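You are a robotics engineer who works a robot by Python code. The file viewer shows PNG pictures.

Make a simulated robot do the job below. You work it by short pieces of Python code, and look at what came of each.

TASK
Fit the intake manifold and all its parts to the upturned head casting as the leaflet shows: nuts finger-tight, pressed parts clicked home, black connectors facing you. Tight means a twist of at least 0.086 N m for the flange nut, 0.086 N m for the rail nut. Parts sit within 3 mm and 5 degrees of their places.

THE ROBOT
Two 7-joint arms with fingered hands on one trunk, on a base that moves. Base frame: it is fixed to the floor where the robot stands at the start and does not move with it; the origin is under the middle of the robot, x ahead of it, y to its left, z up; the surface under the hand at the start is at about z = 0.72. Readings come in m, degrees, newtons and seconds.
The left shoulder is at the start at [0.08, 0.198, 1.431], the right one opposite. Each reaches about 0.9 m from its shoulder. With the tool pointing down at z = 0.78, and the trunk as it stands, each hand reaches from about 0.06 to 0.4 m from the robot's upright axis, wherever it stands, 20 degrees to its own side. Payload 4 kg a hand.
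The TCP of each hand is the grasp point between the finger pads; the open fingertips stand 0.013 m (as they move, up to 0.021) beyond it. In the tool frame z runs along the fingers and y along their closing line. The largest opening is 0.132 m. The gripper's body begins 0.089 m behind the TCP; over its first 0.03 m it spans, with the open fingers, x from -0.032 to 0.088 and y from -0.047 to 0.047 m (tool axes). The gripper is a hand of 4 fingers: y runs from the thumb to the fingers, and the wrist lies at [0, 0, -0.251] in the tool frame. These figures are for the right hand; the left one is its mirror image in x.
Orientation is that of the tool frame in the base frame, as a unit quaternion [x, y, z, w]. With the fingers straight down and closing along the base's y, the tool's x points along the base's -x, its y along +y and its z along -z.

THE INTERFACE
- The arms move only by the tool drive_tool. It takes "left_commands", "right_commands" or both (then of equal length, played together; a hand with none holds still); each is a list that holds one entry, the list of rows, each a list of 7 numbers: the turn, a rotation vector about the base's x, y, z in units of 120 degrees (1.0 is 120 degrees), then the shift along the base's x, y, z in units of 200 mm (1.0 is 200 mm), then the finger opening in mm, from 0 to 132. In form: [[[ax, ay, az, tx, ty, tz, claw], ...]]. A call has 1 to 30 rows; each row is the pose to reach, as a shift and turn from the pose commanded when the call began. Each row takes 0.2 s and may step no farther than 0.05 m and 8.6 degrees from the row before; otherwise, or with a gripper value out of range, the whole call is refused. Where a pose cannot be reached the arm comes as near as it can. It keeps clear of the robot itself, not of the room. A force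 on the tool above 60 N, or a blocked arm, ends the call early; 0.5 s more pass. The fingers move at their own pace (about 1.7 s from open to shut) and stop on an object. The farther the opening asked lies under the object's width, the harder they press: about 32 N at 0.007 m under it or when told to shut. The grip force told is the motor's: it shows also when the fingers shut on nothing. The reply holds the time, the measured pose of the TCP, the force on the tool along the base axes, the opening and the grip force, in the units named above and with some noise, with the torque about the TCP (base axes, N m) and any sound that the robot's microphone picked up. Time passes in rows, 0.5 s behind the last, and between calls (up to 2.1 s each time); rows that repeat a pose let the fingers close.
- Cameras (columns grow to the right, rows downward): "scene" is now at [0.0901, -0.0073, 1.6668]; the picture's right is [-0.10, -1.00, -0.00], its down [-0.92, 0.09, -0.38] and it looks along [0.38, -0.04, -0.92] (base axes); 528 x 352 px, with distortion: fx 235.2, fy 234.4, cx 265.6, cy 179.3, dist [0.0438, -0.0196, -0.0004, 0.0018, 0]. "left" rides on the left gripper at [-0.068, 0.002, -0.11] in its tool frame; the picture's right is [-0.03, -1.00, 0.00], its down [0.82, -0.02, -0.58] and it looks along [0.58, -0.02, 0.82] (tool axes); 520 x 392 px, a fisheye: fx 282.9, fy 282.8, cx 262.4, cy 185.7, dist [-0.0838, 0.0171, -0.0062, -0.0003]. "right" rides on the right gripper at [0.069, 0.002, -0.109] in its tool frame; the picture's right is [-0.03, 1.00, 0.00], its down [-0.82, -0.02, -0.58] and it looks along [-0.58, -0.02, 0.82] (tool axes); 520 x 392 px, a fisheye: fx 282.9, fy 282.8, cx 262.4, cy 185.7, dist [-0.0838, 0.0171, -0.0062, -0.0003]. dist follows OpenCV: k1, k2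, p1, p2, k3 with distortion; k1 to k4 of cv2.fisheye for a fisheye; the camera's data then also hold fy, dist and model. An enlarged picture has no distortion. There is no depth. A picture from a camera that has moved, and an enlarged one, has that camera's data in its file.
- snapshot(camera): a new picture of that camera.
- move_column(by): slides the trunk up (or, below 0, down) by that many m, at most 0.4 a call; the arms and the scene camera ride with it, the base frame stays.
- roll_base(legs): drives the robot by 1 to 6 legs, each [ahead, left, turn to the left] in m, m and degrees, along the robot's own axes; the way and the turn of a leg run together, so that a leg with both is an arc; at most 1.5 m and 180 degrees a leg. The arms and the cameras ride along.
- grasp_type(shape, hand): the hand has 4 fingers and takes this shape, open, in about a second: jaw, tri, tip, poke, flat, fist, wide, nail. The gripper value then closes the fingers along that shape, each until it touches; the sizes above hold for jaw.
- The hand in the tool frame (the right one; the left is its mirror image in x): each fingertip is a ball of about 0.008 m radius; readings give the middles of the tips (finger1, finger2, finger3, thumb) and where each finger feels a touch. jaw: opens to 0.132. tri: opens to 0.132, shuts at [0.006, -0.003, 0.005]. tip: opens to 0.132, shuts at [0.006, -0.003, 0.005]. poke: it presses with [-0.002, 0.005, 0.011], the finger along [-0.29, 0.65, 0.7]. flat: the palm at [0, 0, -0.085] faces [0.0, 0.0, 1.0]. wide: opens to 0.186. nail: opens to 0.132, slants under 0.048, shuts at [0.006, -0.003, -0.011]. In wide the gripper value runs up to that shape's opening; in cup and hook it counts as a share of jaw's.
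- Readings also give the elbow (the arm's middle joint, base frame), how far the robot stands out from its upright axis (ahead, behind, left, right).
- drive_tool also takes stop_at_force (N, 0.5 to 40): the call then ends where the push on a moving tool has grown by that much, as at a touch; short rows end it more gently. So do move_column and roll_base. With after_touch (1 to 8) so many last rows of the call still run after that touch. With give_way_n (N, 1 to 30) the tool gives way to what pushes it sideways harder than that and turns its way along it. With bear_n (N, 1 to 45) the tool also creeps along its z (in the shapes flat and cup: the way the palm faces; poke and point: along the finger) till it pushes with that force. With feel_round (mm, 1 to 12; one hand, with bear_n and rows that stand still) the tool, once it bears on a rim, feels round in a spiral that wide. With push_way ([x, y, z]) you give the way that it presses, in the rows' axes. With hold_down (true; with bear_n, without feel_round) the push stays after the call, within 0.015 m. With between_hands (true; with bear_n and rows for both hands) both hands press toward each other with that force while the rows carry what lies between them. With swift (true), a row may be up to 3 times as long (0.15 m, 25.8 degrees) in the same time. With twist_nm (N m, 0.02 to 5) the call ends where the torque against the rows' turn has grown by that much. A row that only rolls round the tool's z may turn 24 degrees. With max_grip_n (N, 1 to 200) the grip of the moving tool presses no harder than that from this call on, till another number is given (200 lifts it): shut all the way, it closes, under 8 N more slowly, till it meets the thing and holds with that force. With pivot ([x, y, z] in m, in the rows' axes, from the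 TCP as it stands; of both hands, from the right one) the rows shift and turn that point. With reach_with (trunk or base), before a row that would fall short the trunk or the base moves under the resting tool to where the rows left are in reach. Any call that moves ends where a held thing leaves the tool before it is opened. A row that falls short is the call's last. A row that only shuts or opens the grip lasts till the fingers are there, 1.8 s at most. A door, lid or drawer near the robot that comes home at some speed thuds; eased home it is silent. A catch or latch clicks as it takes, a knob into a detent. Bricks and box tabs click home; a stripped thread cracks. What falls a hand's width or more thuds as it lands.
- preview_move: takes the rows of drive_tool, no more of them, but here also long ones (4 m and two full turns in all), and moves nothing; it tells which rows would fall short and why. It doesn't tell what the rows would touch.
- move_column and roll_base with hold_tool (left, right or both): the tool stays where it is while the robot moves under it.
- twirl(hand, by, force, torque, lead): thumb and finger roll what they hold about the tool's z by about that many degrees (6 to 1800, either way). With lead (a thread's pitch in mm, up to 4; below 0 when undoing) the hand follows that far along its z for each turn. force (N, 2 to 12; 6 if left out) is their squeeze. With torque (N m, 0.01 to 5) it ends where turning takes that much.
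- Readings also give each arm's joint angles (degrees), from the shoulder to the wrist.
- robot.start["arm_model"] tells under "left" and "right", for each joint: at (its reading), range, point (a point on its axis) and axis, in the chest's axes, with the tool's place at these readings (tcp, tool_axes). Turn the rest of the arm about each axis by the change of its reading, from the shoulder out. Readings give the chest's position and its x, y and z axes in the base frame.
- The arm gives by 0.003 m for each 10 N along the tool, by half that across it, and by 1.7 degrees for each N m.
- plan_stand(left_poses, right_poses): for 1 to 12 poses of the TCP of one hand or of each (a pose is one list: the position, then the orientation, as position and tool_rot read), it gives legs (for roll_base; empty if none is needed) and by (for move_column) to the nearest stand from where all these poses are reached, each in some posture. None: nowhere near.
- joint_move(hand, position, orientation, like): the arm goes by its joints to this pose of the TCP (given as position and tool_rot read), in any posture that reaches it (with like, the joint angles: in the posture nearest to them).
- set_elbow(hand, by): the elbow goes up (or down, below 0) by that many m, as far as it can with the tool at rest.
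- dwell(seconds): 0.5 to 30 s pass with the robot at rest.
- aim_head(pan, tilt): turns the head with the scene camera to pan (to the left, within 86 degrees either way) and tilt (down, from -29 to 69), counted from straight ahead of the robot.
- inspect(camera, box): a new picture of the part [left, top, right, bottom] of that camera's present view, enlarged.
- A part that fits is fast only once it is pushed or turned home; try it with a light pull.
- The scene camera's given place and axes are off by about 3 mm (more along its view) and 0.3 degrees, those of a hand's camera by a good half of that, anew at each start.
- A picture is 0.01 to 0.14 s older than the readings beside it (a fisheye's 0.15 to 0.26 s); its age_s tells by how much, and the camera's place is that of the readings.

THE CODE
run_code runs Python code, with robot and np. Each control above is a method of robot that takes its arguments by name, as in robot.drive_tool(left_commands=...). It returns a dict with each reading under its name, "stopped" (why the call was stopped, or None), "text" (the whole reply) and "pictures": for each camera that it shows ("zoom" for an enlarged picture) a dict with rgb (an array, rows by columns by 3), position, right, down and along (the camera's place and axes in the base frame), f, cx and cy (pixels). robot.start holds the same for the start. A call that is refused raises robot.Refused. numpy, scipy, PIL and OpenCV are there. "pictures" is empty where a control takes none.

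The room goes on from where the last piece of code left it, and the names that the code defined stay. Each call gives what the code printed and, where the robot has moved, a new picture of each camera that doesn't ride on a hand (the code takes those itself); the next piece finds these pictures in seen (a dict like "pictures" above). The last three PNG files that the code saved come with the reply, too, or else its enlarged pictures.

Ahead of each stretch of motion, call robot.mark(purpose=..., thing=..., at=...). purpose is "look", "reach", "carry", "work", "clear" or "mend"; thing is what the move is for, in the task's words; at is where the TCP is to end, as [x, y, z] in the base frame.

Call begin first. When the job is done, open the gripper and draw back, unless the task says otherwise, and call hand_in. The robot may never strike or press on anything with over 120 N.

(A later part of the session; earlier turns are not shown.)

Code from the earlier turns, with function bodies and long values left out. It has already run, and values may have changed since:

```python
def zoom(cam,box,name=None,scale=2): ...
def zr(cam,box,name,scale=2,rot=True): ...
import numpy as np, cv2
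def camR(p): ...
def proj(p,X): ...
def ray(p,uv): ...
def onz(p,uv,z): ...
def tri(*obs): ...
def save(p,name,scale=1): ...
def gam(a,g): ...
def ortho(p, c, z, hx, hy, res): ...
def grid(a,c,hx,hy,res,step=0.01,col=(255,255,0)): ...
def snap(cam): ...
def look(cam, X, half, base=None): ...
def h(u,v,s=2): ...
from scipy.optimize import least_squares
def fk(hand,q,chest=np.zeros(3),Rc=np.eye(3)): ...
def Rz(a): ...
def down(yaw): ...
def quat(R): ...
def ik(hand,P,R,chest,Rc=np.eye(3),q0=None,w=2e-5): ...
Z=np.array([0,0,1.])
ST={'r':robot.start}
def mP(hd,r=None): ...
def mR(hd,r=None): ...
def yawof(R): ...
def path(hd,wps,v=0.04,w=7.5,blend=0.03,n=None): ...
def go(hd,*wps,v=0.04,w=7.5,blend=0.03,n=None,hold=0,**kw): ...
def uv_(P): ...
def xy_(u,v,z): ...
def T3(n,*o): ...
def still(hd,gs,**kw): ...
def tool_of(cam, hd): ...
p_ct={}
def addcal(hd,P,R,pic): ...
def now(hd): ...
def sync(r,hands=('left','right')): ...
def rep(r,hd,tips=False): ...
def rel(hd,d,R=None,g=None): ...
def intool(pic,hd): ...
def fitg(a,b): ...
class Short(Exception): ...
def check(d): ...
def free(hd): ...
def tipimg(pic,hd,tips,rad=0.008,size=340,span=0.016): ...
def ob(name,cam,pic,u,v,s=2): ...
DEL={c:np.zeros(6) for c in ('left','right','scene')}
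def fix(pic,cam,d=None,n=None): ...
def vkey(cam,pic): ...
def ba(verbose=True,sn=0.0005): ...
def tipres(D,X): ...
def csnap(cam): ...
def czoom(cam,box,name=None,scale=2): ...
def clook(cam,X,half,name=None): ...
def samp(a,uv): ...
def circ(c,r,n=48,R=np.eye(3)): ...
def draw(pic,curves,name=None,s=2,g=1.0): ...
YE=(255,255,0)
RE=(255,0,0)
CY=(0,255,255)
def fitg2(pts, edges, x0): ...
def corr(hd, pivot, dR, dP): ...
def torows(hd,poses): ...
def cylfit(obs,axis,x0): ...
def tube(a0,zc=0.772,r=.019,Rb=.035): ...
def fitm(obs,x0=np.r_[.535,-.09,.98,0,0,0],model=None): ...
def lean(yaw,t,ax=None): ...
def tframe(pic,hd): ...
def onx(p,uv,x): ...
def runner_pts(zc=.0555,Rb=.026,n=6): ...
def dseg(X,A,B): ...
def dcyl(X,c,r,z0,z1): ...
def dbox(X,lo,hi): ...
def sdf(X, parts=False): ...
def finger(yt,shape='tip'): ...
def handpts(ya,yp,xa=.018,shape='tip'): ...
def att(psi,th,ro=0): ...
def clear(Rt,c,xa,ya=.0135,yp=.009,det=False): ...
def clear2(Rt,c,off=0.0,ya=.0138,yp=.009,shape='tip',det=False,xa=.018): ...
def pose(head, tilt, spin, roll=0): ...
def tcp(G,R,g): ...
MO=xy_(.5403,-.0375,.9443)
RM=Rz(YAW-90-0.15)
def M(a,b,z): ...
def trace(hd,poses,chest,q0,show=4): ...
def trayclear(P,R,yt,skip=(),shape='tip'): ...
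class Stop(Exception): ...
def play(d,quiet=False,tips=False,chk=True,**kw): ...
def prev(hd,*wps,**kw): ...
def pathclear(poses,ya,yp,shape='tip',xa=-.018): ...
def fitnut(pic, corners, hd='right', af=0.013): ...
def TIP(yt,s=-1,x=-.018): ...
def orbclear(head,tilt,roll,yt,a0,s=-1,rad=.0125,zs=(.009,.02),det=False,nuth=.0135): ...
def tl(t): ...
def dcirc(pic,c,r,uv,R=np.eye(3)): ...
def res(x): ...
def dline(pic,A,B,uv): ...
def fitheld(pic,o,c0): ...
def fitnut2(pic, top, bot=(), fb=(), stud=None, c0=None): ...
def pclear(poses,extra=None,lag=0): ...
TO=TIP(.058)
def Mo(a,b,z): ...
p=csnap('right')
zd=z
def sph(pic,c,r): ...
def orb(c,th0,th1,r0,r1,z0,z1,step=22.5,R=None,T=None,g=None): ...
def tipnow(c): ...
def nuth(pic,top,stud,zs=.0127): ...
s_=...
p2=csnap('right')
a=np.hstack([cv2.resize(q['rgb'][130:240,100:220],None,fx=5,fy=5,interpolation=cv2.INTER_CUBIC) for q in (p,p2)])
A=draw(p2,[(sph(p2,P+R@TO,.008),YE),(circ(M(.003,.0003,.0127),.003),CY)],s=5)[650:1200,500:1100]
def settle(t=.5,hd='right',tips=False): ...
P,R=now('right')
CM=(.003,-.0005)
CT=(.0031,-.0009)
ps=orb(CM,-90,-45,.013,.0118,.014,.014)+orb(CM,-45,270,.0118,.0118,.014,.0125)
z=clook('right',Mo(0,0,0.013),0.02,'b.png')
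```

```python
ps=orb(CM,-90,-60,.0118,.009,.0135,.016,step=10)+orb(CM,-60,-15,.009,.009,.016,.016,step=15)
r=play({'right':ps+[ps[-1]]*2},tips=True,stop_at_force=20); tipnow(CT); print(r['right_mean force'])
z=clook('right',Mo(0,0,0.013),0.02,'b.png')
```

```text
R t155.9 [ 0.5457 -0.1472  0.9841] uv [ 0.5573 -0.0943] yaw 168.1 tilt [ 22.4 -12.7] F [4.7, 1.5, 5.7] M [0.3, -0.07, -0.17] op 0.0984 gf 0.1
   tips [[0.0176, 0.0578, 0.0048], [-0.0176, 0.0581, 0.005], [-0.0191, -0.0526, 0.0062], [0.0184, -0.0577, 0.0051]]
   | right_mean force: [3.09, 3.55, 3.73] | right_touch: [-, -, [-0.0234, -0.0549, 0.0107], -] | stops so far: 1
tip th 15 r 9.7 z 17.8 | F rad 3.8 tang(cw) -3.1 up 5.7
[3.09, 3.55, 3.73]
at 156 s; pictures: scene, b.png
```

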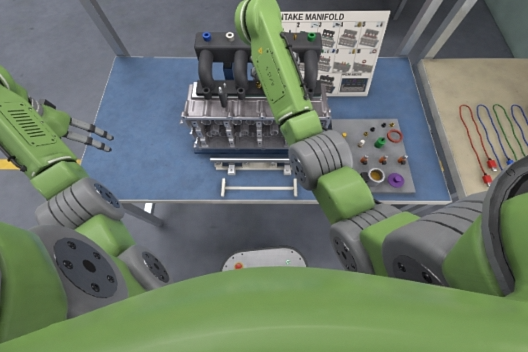

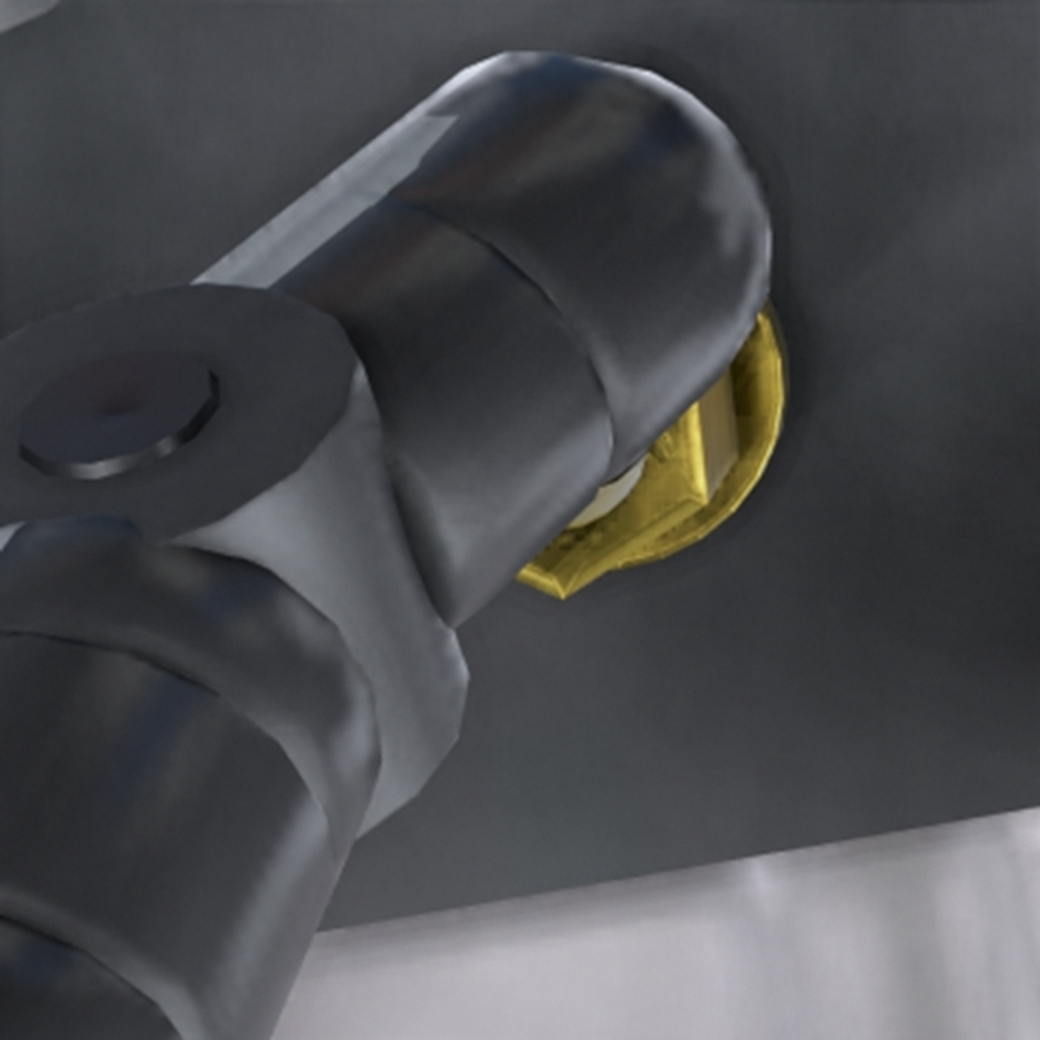

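```python
r=settle(.5,tips=True); tipnow(CT); print(np.array(r['right_mean force'])@RM)
print(r['text'])
z=clook('right',Mo(0,0,0.013),0.02,'b.png'); p=csnap('right'); save(p,'a.png',2)
```

```text
R t156.6 [ 0.5462 -0.1497  0.9831] uv [ 0.558  -0.0966] yaw 168.1 tilt [ 22.4 -13.1] F [4.0, -2.6, 2.8] M [0.12, -0.08, -0.23] op 0.0958 gf 0.1
   tips [[0.0176, 0.0578, 0.0048], [-0.0176, 0.0581, 0.005], [-0.017, -0.0503, 0.0059], [0.0184, -0.0577, 0.0051]]
   | right_mean force: [3.94, -1.36, 4.21] | right_touch: [-, -, [-0.0241, -0.0551, 0.0079], -] | stops so far: 1
tip th 33 r 13.3 z 18.4 | F rad 4.7 tang(cw) -0.4 up 2.8
[0.9655 4.0548 4.21  ]
clock: 156.6
left_position: [0.371, 0.4268, 0.9497]
left_tool_rot: [0.998, -0.043, 0.045, 0.003]
left_force: [-0.1, -0.6, 0.3]
left_mean force: [0.49, -0.15, -0.16]
left_moment: [-0.03, 0.02, 0.0]
left_opening: 0.131
left_gripper_force: 0.1
left_shape: wide
left_fingertips: [[-0.0186, 0.0731, 0.0046], [0.0173, 0.0746, 0.0056], [0.0176, -0.0733, 0.0053], [-0.0188, -0.0732, 0.0046]]
left_joint angles: [36.5, 4.0, 68.4, 39.8, 130.8, 138.6, -2.8]
left_elbow: [0.1079, 0.2549, 1.1186]
right_position: [0.5483, -0.1483, 0.9838]
right_tool_rot: [0.969, -0.084, 0.21, 0.099]
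right_force: [4.0, -2.6, 2.8]
right_mean force: [3.94, -1.36, 4.21]
right_moment: [0.12, -0.08, -0.23]
right_opening: 0.0958
right_gripper_force: 0.1
right_shape: tip
right_fingertips: [[0.0176, 0.0578, 0.0048], [-0.0176, 0.0581, 0.005], [-0.017, -0.0503, 0.0059], [0.0184, -0.0577, 0.0051]]
right_touch: [-, -, [-0.0241, -0.0551, 0.0079], -]
right_joint angles: [-18.1, 16.0, 56.7, 39.8, 122.4, 114.4, -104.4]
right_elbow: [0.1632, -0.1846, 1.1269]
trunk travel left (down, up): [-0.713, 0.127]
robot x, y, heading: [-0.1197, -0.0538, -0.1]
stands out: [0.712, 0.275, 0.565, 0.282]
chest position: [-0.1184, -0.051, 1.3028]
chest axes: [[1.0, -0.0022, -0.0029], [0.0022, 1.0, -0.0009], [0.0029, 0.0009, 1.0]]
head pan, tilt: [-5.4, 67.5]
stops so far: 1
at 157 s; pictures: scene, b.png, a.png
```

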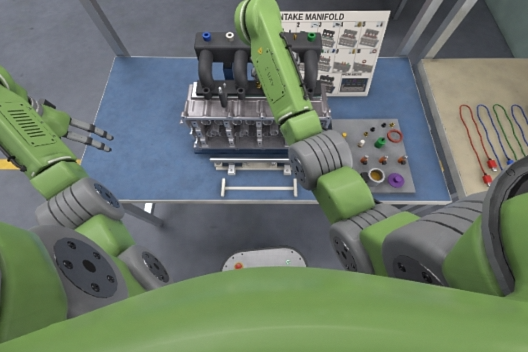

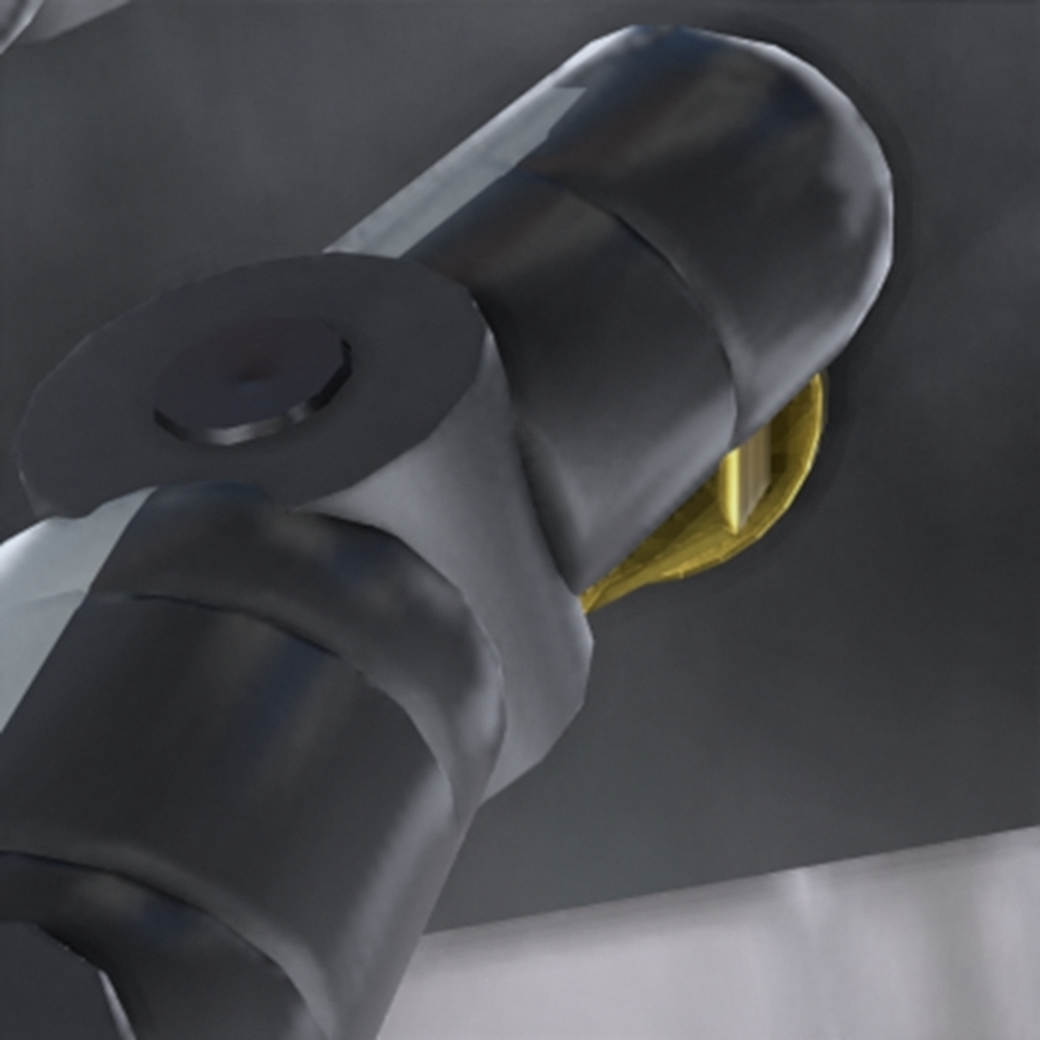

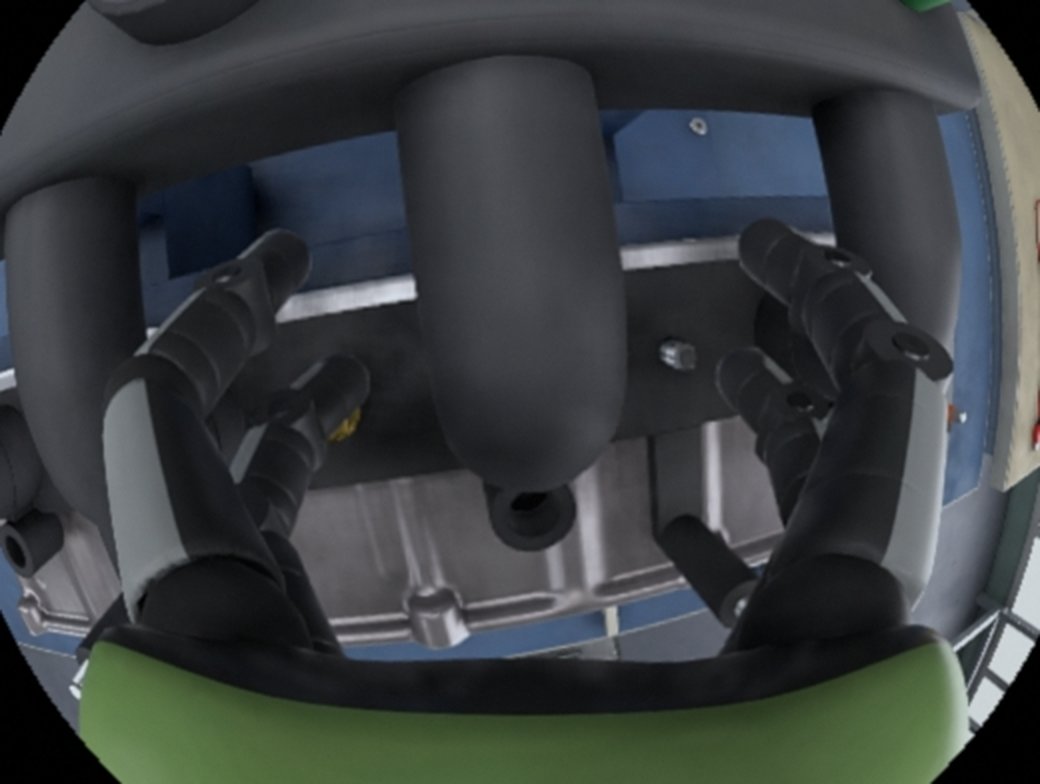

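```python
def OP(c,th,r,z,R=None,T=None,g=None): return orb(c,th,th,r,r,z,z,R=R,T=T,g=g)[0]
def oclear(ths,r,z,a0=0,R=None):
    return [pclear([OP((a0+.003,-.001),th,r,z,R=R)],)[0] for th in ths]
ths=list(range(-180,180,30)); print(ths)
for rr in (.0125,.0165,.019): print(rr,oclear(ths,rr,.0155))
ps=[OP(CM,-15,.009,.022),OP(CM,-40,.009,.027),OP(CM,-100,.011,.027),OP(CM,-135,.017,.024),OP(CM,-140,.018,.017),OP(CM,-140,.0175,.0125)]
print(pclear(ps))
r=play({'right':ps+[ps[-1]]*2},tips=True); tipnow(CT)
z=clook('right',Mo(0,0,0.013),0.02,'b.png')
```

```text
[-180, -150, -120, -90, -60, -30, 0, 30, 60, 90, 120, 150]
0.0125 [7.5, 7.5, 6.8, 5.0, 6.6, 7.5, 7.5, 7.5, 6.4, 4.7, 6.3, 7.5]
0.0165 [7.5, 7.5, 3.5, 1.0, 2.8, 7.5, 7.5, 7.5, 2.9, 0.7, 2.8, 7.5]
0.019 [7.5, 7.5, 1.5, -1.5, 0.5, 6.4, 7.5, 7.5, 0.7, -1.8, 0.6, 7.5]
(4.5, (5, 'flange', 12))
R t158.3 [ 0.5232 -0.1368  0.9778] uv [ 0.5339 -0.086 ] yaw 168.5 tilt [ 22.1 -13.2] F [-0.2, -1.1, -0.3] M [0.01, 0.0, -0.05] op 0.1002 gf 0.1
   tips [[0.0176, 0.0578, 0.0048], [-0.0176, 0.0581, 0.005], [-0.0174, -0.059, 0.0045], [0.0184, -0.0577, 0.0051]]
   | right_mean force: [0.34, -0.03, 0.33] | stops so far: 1
tip th -138 r 18.0 z 12.6 | F rad -0.7 tang(cw) -0.9 up -0.3
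at 158 s; pictures: scene, b.png
```

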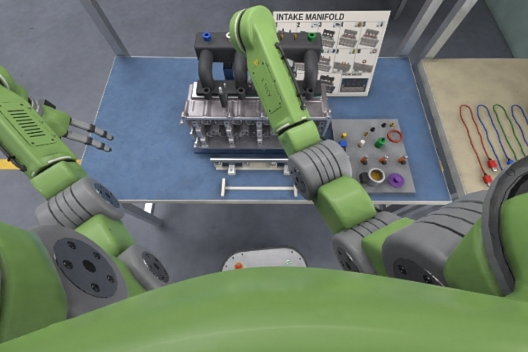

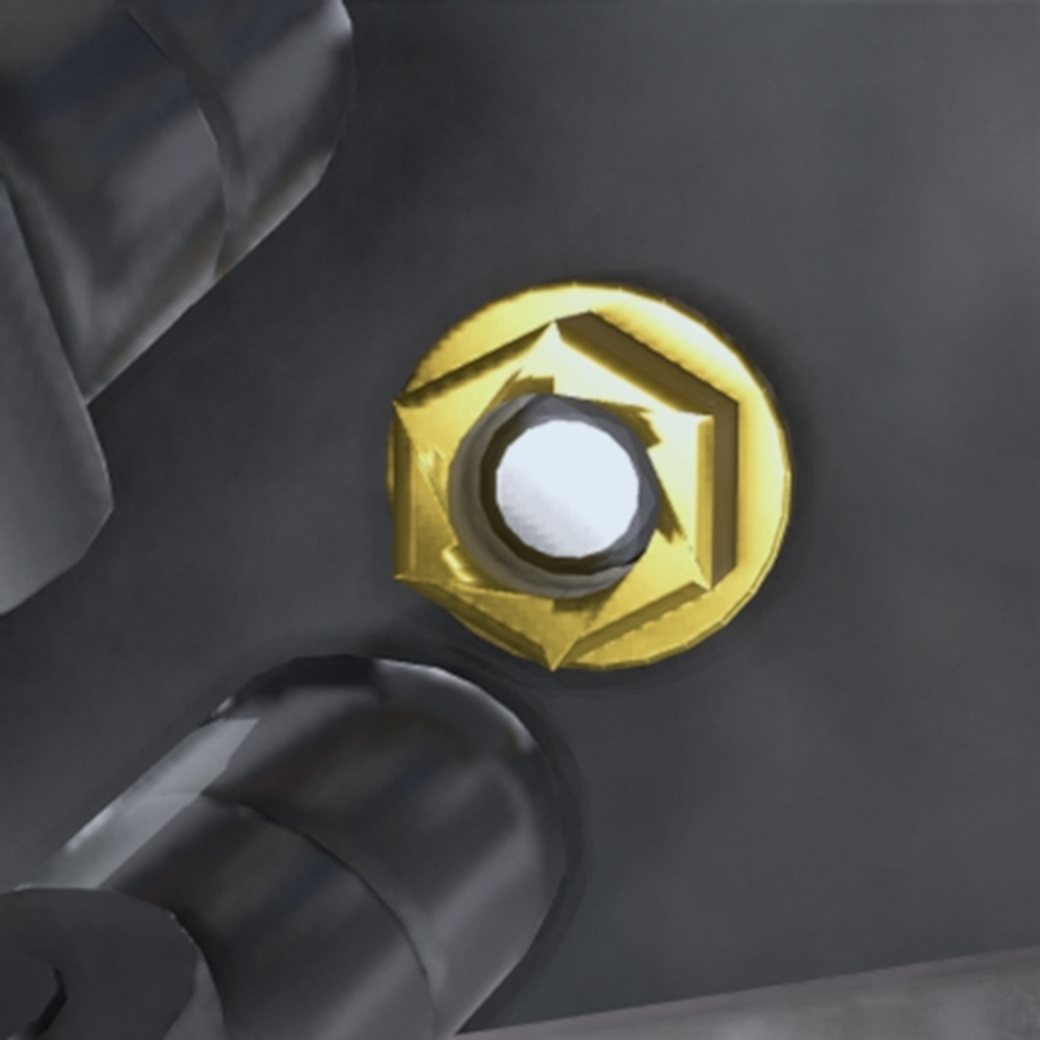

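```python
nuth(z,[(555,321),(713,414),(713,589),(555,672),(394,577),(394,402)],(567,488))
ps=[OP(CM,-138,.014,.0125),OP(CM,-135,.011,.0125),OP(CM,-128,.0085,.0125)]+orb(CM,-128,-90,.0085,.0085,.0125,.0125,step=13)
r=play({'right':ps+[ps[-1]]*2},tips=True,stop_at_force=25); tipnow(CT); print(np.array(r['right_mean force'])@RM)
z=clook('right',Mo(0,0,0.013),0.02,'b.png')
```

```text
stud [ 0.003  -0.0015] nut top over stud top 3.05 mm, turn cw 10.5, AF 12.97 res 1.8
R t160.4 [ 0.5367 -0.1382  0.9786] uv [ 0.5474 -0.0862] yaw 168.8 tilt [ 22.1 -12.9] F [-1.8, 3.6, 0.6] M [0.08, 0.04, 0.1] op 0.1003 gf 0.1
   tips [[0.0176, 0.0578, 0.0048], [-0.0176, 0.0581, 0.005], [-0.0184, -0.0597, 0.0053], [0.0184, -0.0577, 0.0051]]
   | right_mean force: [-2.16, 3.01, -0.28] | right_touch: [-, -, [-0.0152, -0.0547, 0.0073], -] | stops so far: 1
tip th -93 r 12.5 z 12.3 | F rad 3.5 tang(cw) -1.9 up 0.6
[-2.7827 -2.4458 -0.28  ]
at 160 s; pictures: scene, b.png
```

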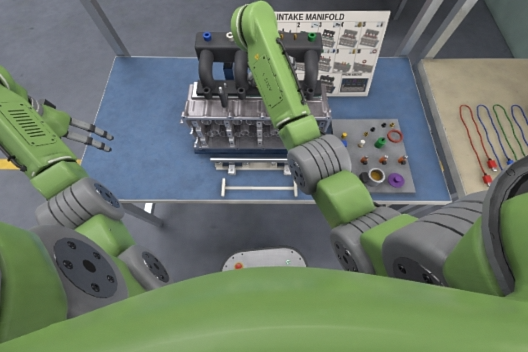

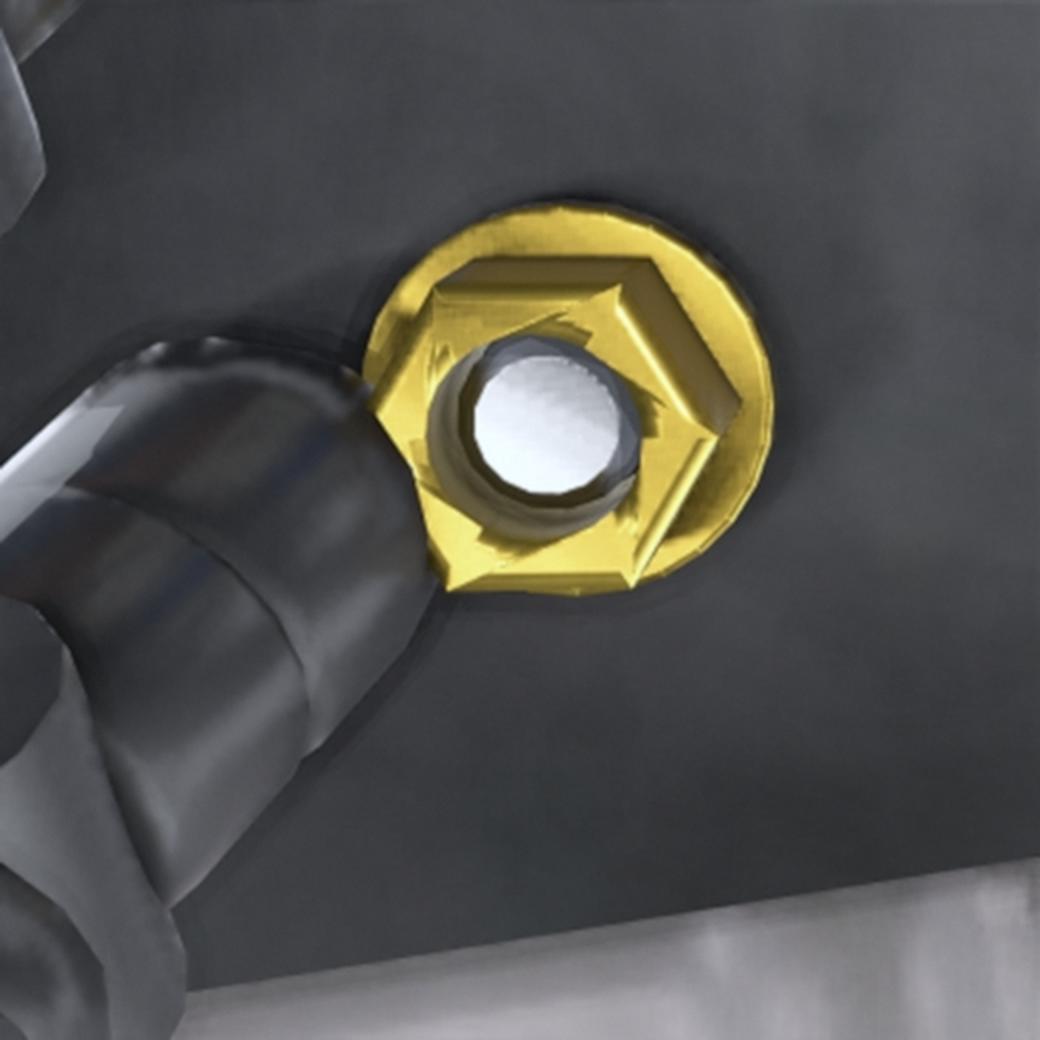

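```python
from scipy import ndimage as ndi
HIST=[]
def radial(pic,img,c,rs,ths):
    X=c+np.stack([np.outer(np.sin(ths),rs),np.outer(np.cos(ths),rs),np.zeros((len(ths),len(rs)))],-1)@RM.T
    return samp(img.astype(np.float32),proj(pic,X))
def fitcirc(pts,r=None):
    s=least_squares(lambda x:np.linalg.norm(pts[:,:2]-x[:2],axis=1)-(x[2] if r is None else r),np.r_[pts[:,:2].mean(0) if r is None else pts[:,:2].mean(0),.005],loss='cauchy',f_scale=6e-5,x_scale=.001); return s.x,np.median(np.abs(s.fun))
def autonut(pic,stud,zs=.0127,arc=(-20,110),name=None):
    a=pic['rgb'].astype(np.float32); gold=cv2.GaussianBlur((a[...,0]+a[...,1])/2-a[...,2],(0,0),.8); gr=cv2.GaussianBlur(a[...,2],(0,0),.8)
    S=onz(pic,h(*stud),MO[2]+zs)
    for it in range(3):
        ths=np.radians(np.arange(0,360,5.)); rs=np.linspace(.0022,.0038,81); v=radial(pic,gr,S,rs,ths); i=np.nanargmin(np.gradient(v,axis=1),axis=1)
        pts=S+np.c_[np.sin(ths)*rs[i],np.cos(ths)*rs[i],0*ths]@RM.T; x,e1=fitcirc(pts); S=np.r_[x[:2],S[2]]; rS=x[2]
    ths=np.radians(np.arange(arc[0],arc[1],3.)); rs=np.linspace(.007,.014,281); v=radial(pic,gold,S,rs,ths); E=[]
    for th,row in zip(ths,v):
        k=np.where(row>22)[0]
        if len(k) and k[-1]<len(rs)-2: E.append(S+RM@np.array([np.sin(th),np.cos(th),0])*rs[k[-1]])
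    uv=proj(pic,np.array(E))
    def f(x): return np.array([np.linalg.norm(onz(pic,q,S[2]+x[0])[:2]-S[:2])-.009 for q in uv])
    s=least_squares(f,[-.008],loss='cauchy',f_scale=1e-4,x_scale=.001)
    print('stud',((S-MO)@RM)[:2],'r %.2f e %.3f | flange bottom z %.2f mm e %.3f'%(rS*1e3,e1*1e3,(zs+s.x[0])*1e3,np.median(np.abs(s.fun))*1e3))
    if name: draw(pic,[(circ(S,rS),RE),(circ(S+Z*s.x[0],.009),CY)],name)
    return zs+s.x[0]
autonut(zd,(590,448),name='a.png'); autonut(z,(546,425),name='b.png'); HIST+=[zd,z]
```

```text
stud [0.0029 0.0003] r 2.91 e 0.044 | flange bottom z 9.69 mm e 0.044
stud [0.0022 0.0001] r 2.99 e 0.013 | flange bottom z 7.66 mm e 0.042
at 160 s; pictures: a.png, b.png
```

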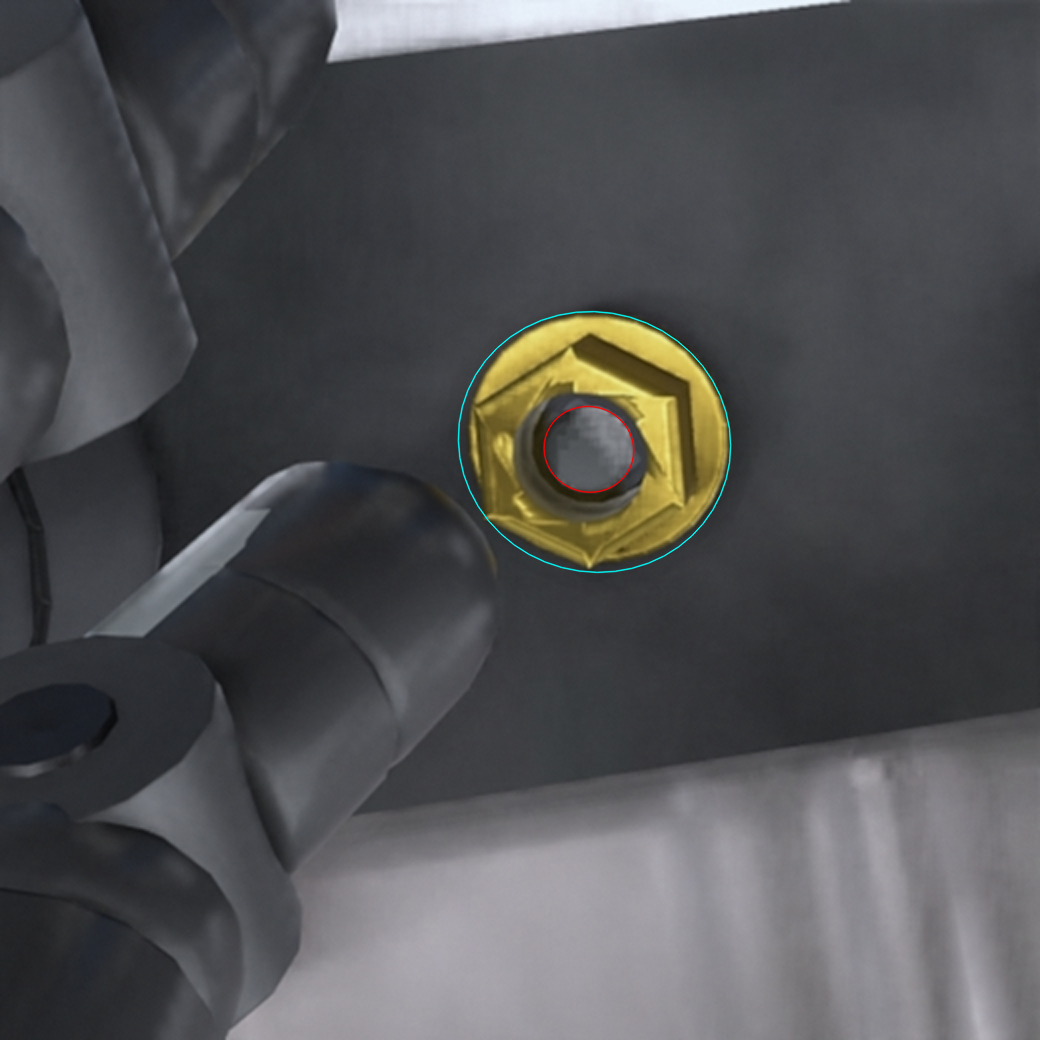

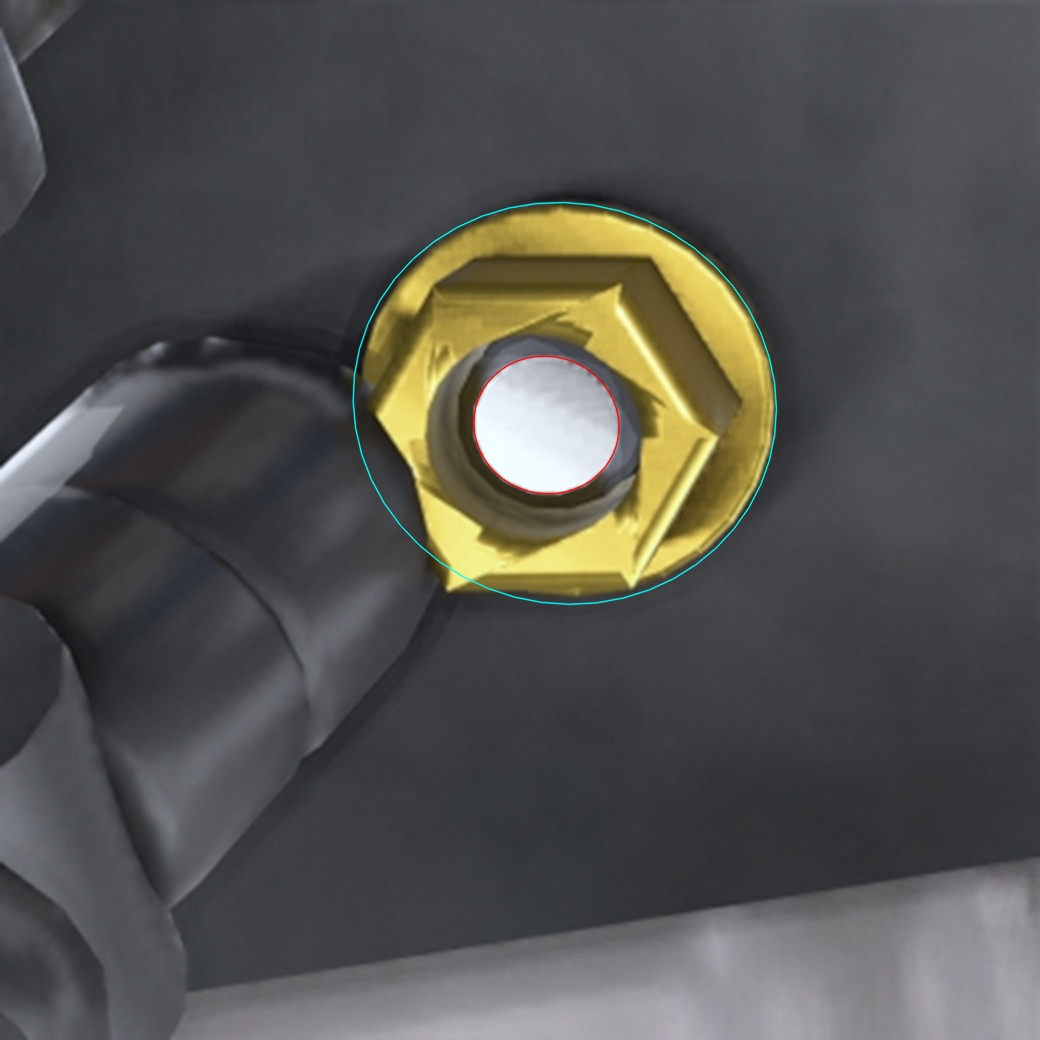

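```python
def autonut(pic,stud=None,zs=.0127,arc=(-60,150),name=None,c0=None,thr=40,rf=None):
    a=pic['rgb'].astype(np.float32); gold=cv2.GaussianBlur((a[...,0]+a[...,1])/2-a[...,2],(0,0),.8); gr=cv2.GaussianBlur(a[...,2],(0,0),.8)
    if stud is None:
        m=ndi.binary_fill_holes(gold>thr)&~(gold>thr); lab,n=ndi.label(m); k=np.argmax(np.bincount(lab.ravel())[1:])+1; w=(lab==k)*gr**2
        yy,xx=ndi.center_of_mass(w); S=onz(pic,(xx,yy),MO[2]+zs)
    else: S=onz(pic,h(*stud),MO[2]+zs)
    for it in range(3):
        ths=np.radians(np.arange(0,360,5.)); rs=np.linspace(.0022,.0038,81); v=radial(pic,gr,S,rs,ths); i=np.nanargmin(np.gradient(v,axis=1),axis=1)
        pts=S+np.c_[np.sin(ths)*rs[i],np.cos(ths)*rs[i],0*ths]@RM.T; x,e1=fitcirc(pts); S=np.r_[x[:2],S[2]]; rS=x[2]
    ths=np.radians(np.arange(arc[0],arc[1],3.)); rs=np.linspace(.007,.014,281); v=radial(pic,gold,S,rs,ths); E=[]
    for th,row in zip(ths,v):
        k=np.where(row>thr)[0]
        if len(k) and k[-1]<len(rs)-2: E.append(S+RM@np.array([np.sin(th),np.cos(th),0])*rs[k[-1]])
    E=np.array(E); o=pic['position']
    def f(x):
        W=o+(E-o)*((S[2]+x[0]-o[2])/(E[:,2]-o[2]))[:,None]; return np.linalg.norm(W[:,:2]-S[:2],axis=1)-(x[1] if rf is None else rf)
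    s=least_squares(f,[-.006,.0088],loss='cauchy',f_scale=6e-5,x_scale=.001)
    print('stud',((S-MO)@RM)[:2],'r %.2f e %.3f | flange rim z %.2f mm r %.2f e %.3f'%(rS*1e3,e1*1e3,(zs+s.x[0])*1e3,s.x[1]*1e3,np.median(np.abs(s.fun))*1e3))
    if name: draw(pic,[(circ(S,rS),RE),(circ(S+Z*s.x[0],s.x[1]),CY)],name)
    return zs+s.x[0]
autonut(zd,(590,448)); autonut(z)
ps=orb(CM,-90,-40,.0085,.0095,.0125,.0125,step=17)+orb(CM,-40,0,.0095,.0155,.0125,.013,step=20)+orb(CM,0,180,.0155,.0155,.013,.013,step=30)+orb(CM,180,215,.0155,.009,.013,.012,step=17)+orb(CM,215,270,.009,.0085,.012,.012,step=18)
print(len(ps),pclear(ps))
```

```text
stud [0.0029 0.0003] r 2.91 e 0.044 | flange rim z 7.97 mm r 8.66 e 0.018
stud [0.0022 0.0001] r 2.99 e 0.013 | flange rim z 6.95 mm r 8.79 e 0.033
16 (1.8, (7, 'runner', 25))
at 160 s; pictures: none, as the robot has not moved
```

```python
def cyc(c,z0,z1,rp=.0085,n=1,R=None,T=None,g=None):
    # from the left side (-90) round to the left side again; presses on the left only
    L=[(-68,rp),(-46,rp+.0005),(-25,rp+.002),(5,.015),(50,.0155),(95,.0145),(140,.0155),(180,.0155),(205,.0115),(225,rp+.0005),(248,rp),(270,rp)]*n
    return [OP(c,th,r,z0+(z1-z0)*(i+1)/len(L),R,T,g) for i,(th,r) in enumerate(L)]
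ps=cyc(CM,.0125,.0115,n=2); print(pclear(ps))
r=play({'right':ps+[ps[-1]]*2},tips=True); tipnow(CT); print(np.array(r['right_mean force'])@RM)
z=clook('right',Mo(0,0,0.013),0.02); HIST.append(z); autonut(z,name='b.png')
```

```text
(2.9, (5, 'runner', 25))
R t166.1 [ 0.5362 -0.1396  0.9775] uv [ 0.5471 -0.0876] yaw 168.8 tilt [ 22.  -12.9] F [-0.9, 3.5, 0.0] M [0.04, 0.01, 0.09] op 0.1003 gf 0.1
   tips [[0.0176, 0.0578, 0.0048], [-0.0176, 0.0581, 0.005], [-0.0178, -0.0607, 0.0037], [0.0184, -0.0577, 0.0051]]
   | right_mean force: [-1.39, 2.59, -0.36] | right_touch: [-, -, [-0.0156, -0.0556, 0.0051], -] | stops so far: 1
tip th -95 r 12.4 z 12.7 | F rad 3.5 tang(cw) -0.9 up 0.0
[-2.4406 -1.6382 -0.36  ]
stud [0.0027 0.    ] r 2.96 e 0.023 | flange rim z 5.98 mm r 8.75 e 0.033
at 166 s; pictures: scene, b.png
```

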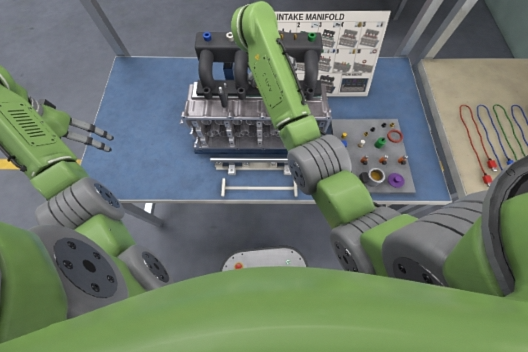

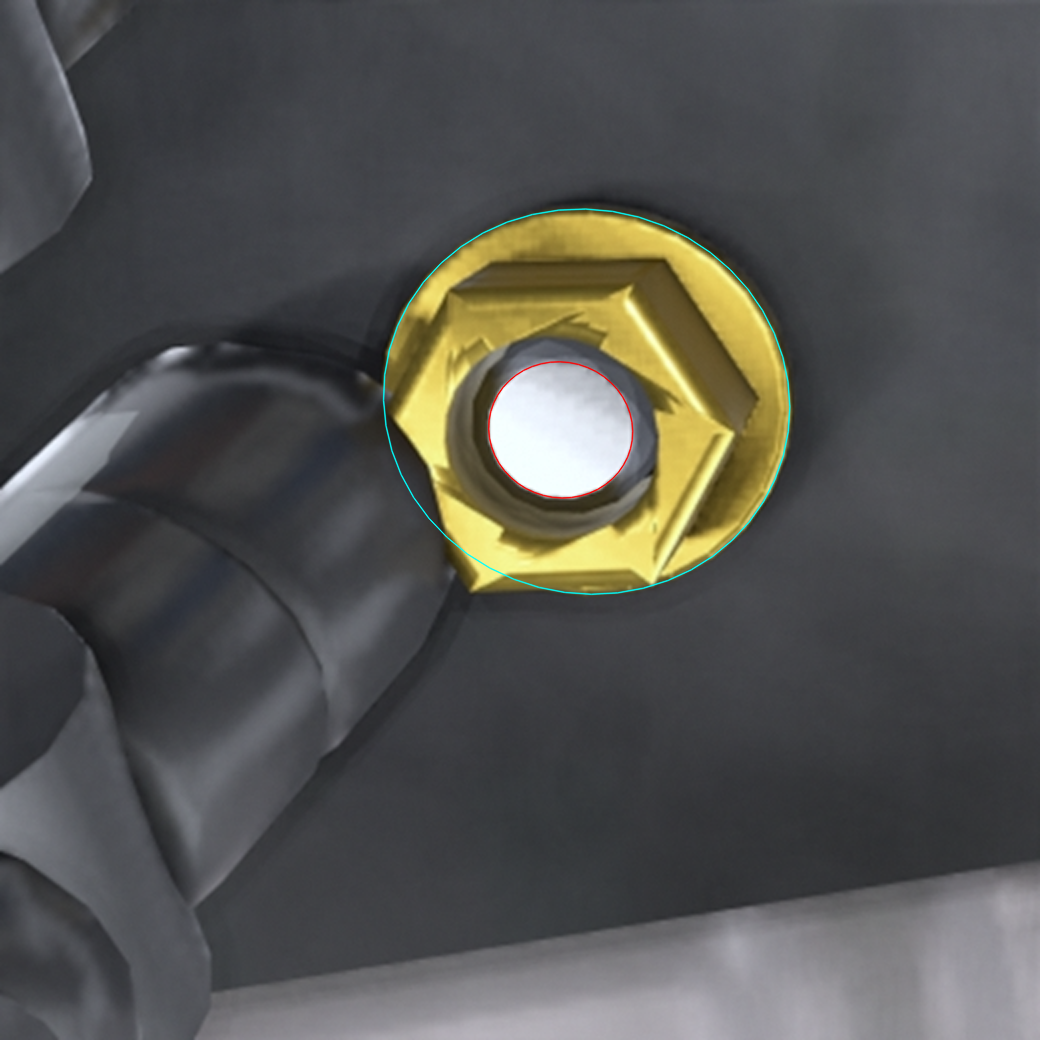

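```python
def cyc(c,z0,z1,rp=.007,n=1,R=None,T=None,g=None):
    L=[(-65,rp),(-40,rp+.0005),(-15,rp+.002),(15,.0125),(50,.0155),(95,.0145),(140,.0155),(172,.0145),(190,.0105),(215,rp+.0007),(243,rp),(270,rp)]*n
    return [OP(c,th,r,z0+(z1-z0)*(i+1)/len(L),R,T,g) for i,(th,r) in enumerate(L)]
ps=cyc(CM,.0115,.0105,n=2); print(pclear(ps))
r=play({'right':ps+[ps[-1]]*2},tips=True); tipnow(CT); print(np.array(r['right_mean force'])@RM)
z=clook('right',Mo(0,0,0.013),0.02); HIST.append(z); autonut(z,name='b.png')
```

```text
(2.5, (23, 'flange', 12))
R t171.8 [ 0.5366 -0.1394  0.9771] uv [ 0.5475 -0.0874] yaw 168.8 tilt [ 22.  -12.8] F [-1.3, 4.7, 0.9] M [0.1, 0.09, 0.08] op 0.1008 gf 0.1
   tips [[0.0176, 0.0578, 0.0048], [-0.0176, 0.0581, 0.005], [-0.0182, -0.0599, 0.0045], [0.0184, -0.0577, 0.0051]]
   | right_mean force: [-1.7, 3.75, -0.13] | right_touch: [-, -, [-0.0175, -0.0569, 0.0065], -] | stops so far: 1
tip th -94 r 11.7 z 11.7 | F rad 4.7 tang(cw) -1.5 up 0.9
[-3.5644 -2.0609 -0.13  ]
stud [0.0028 0.    ] r 2.98 e 0.019 | flange rim z 5.52 mm r 8.74 e 0.037
at 172 s; pictures: scene, b.png
```

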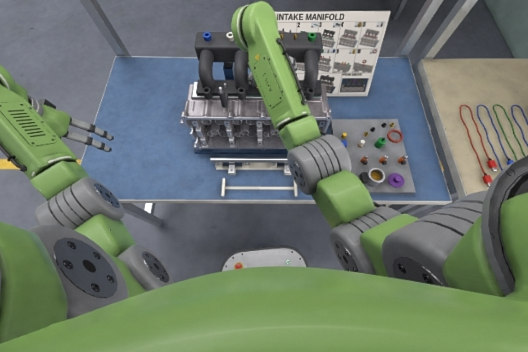

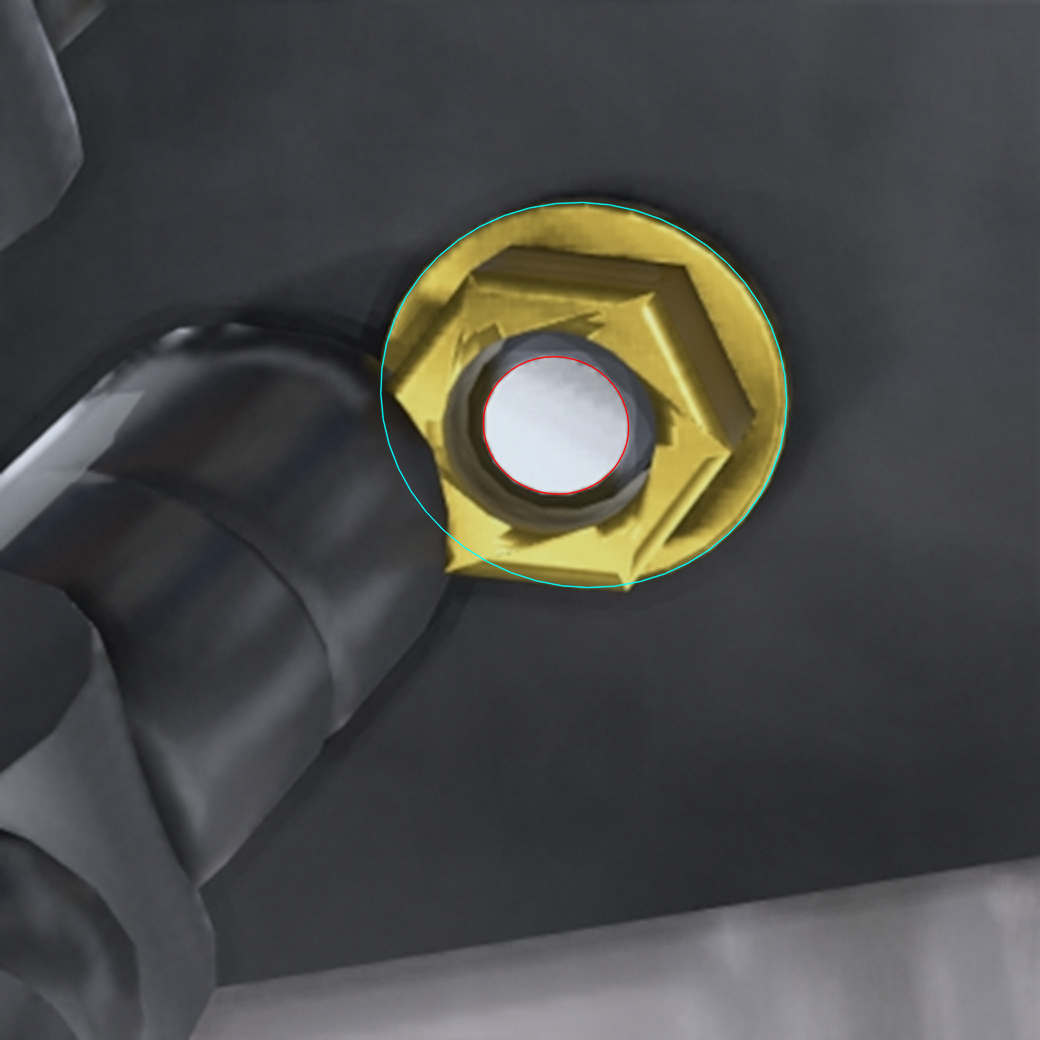

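```python
nuth(HIST[1],[(620,283),(718,435),(634,588),(448,592),None,(435,286)],(546,425))
nuth(HIST[2],[(631,286),(735,431),(654,584),(472,593),None,(450,291)],(561,430))
nuth(HIST[3],[(654,292),(730,454),(626,592),(449,572),None,(472,277)],(556,425))
p=csnap('right'); save(p,'a.png',2)
zr=clook('right',Mo(.1072,0,0.008),0.02,'b.png')
```

```text
stud [0.0022 0.0001] nut top over stud top 2.97 mm, turn cw 37.6, AF 12.98 res 1.3
stud [ 0.0028 -0.    ] nut top over stud top 2.10 mm, turn cw 36.1, AF 12.88 res 1.1
stud [0.0029 0.    ] nut top over stud top 1.75 mm, turn cw 44.9, AF 12.80 res 2.2
at 172 s; pictures: a.png, b.png
```

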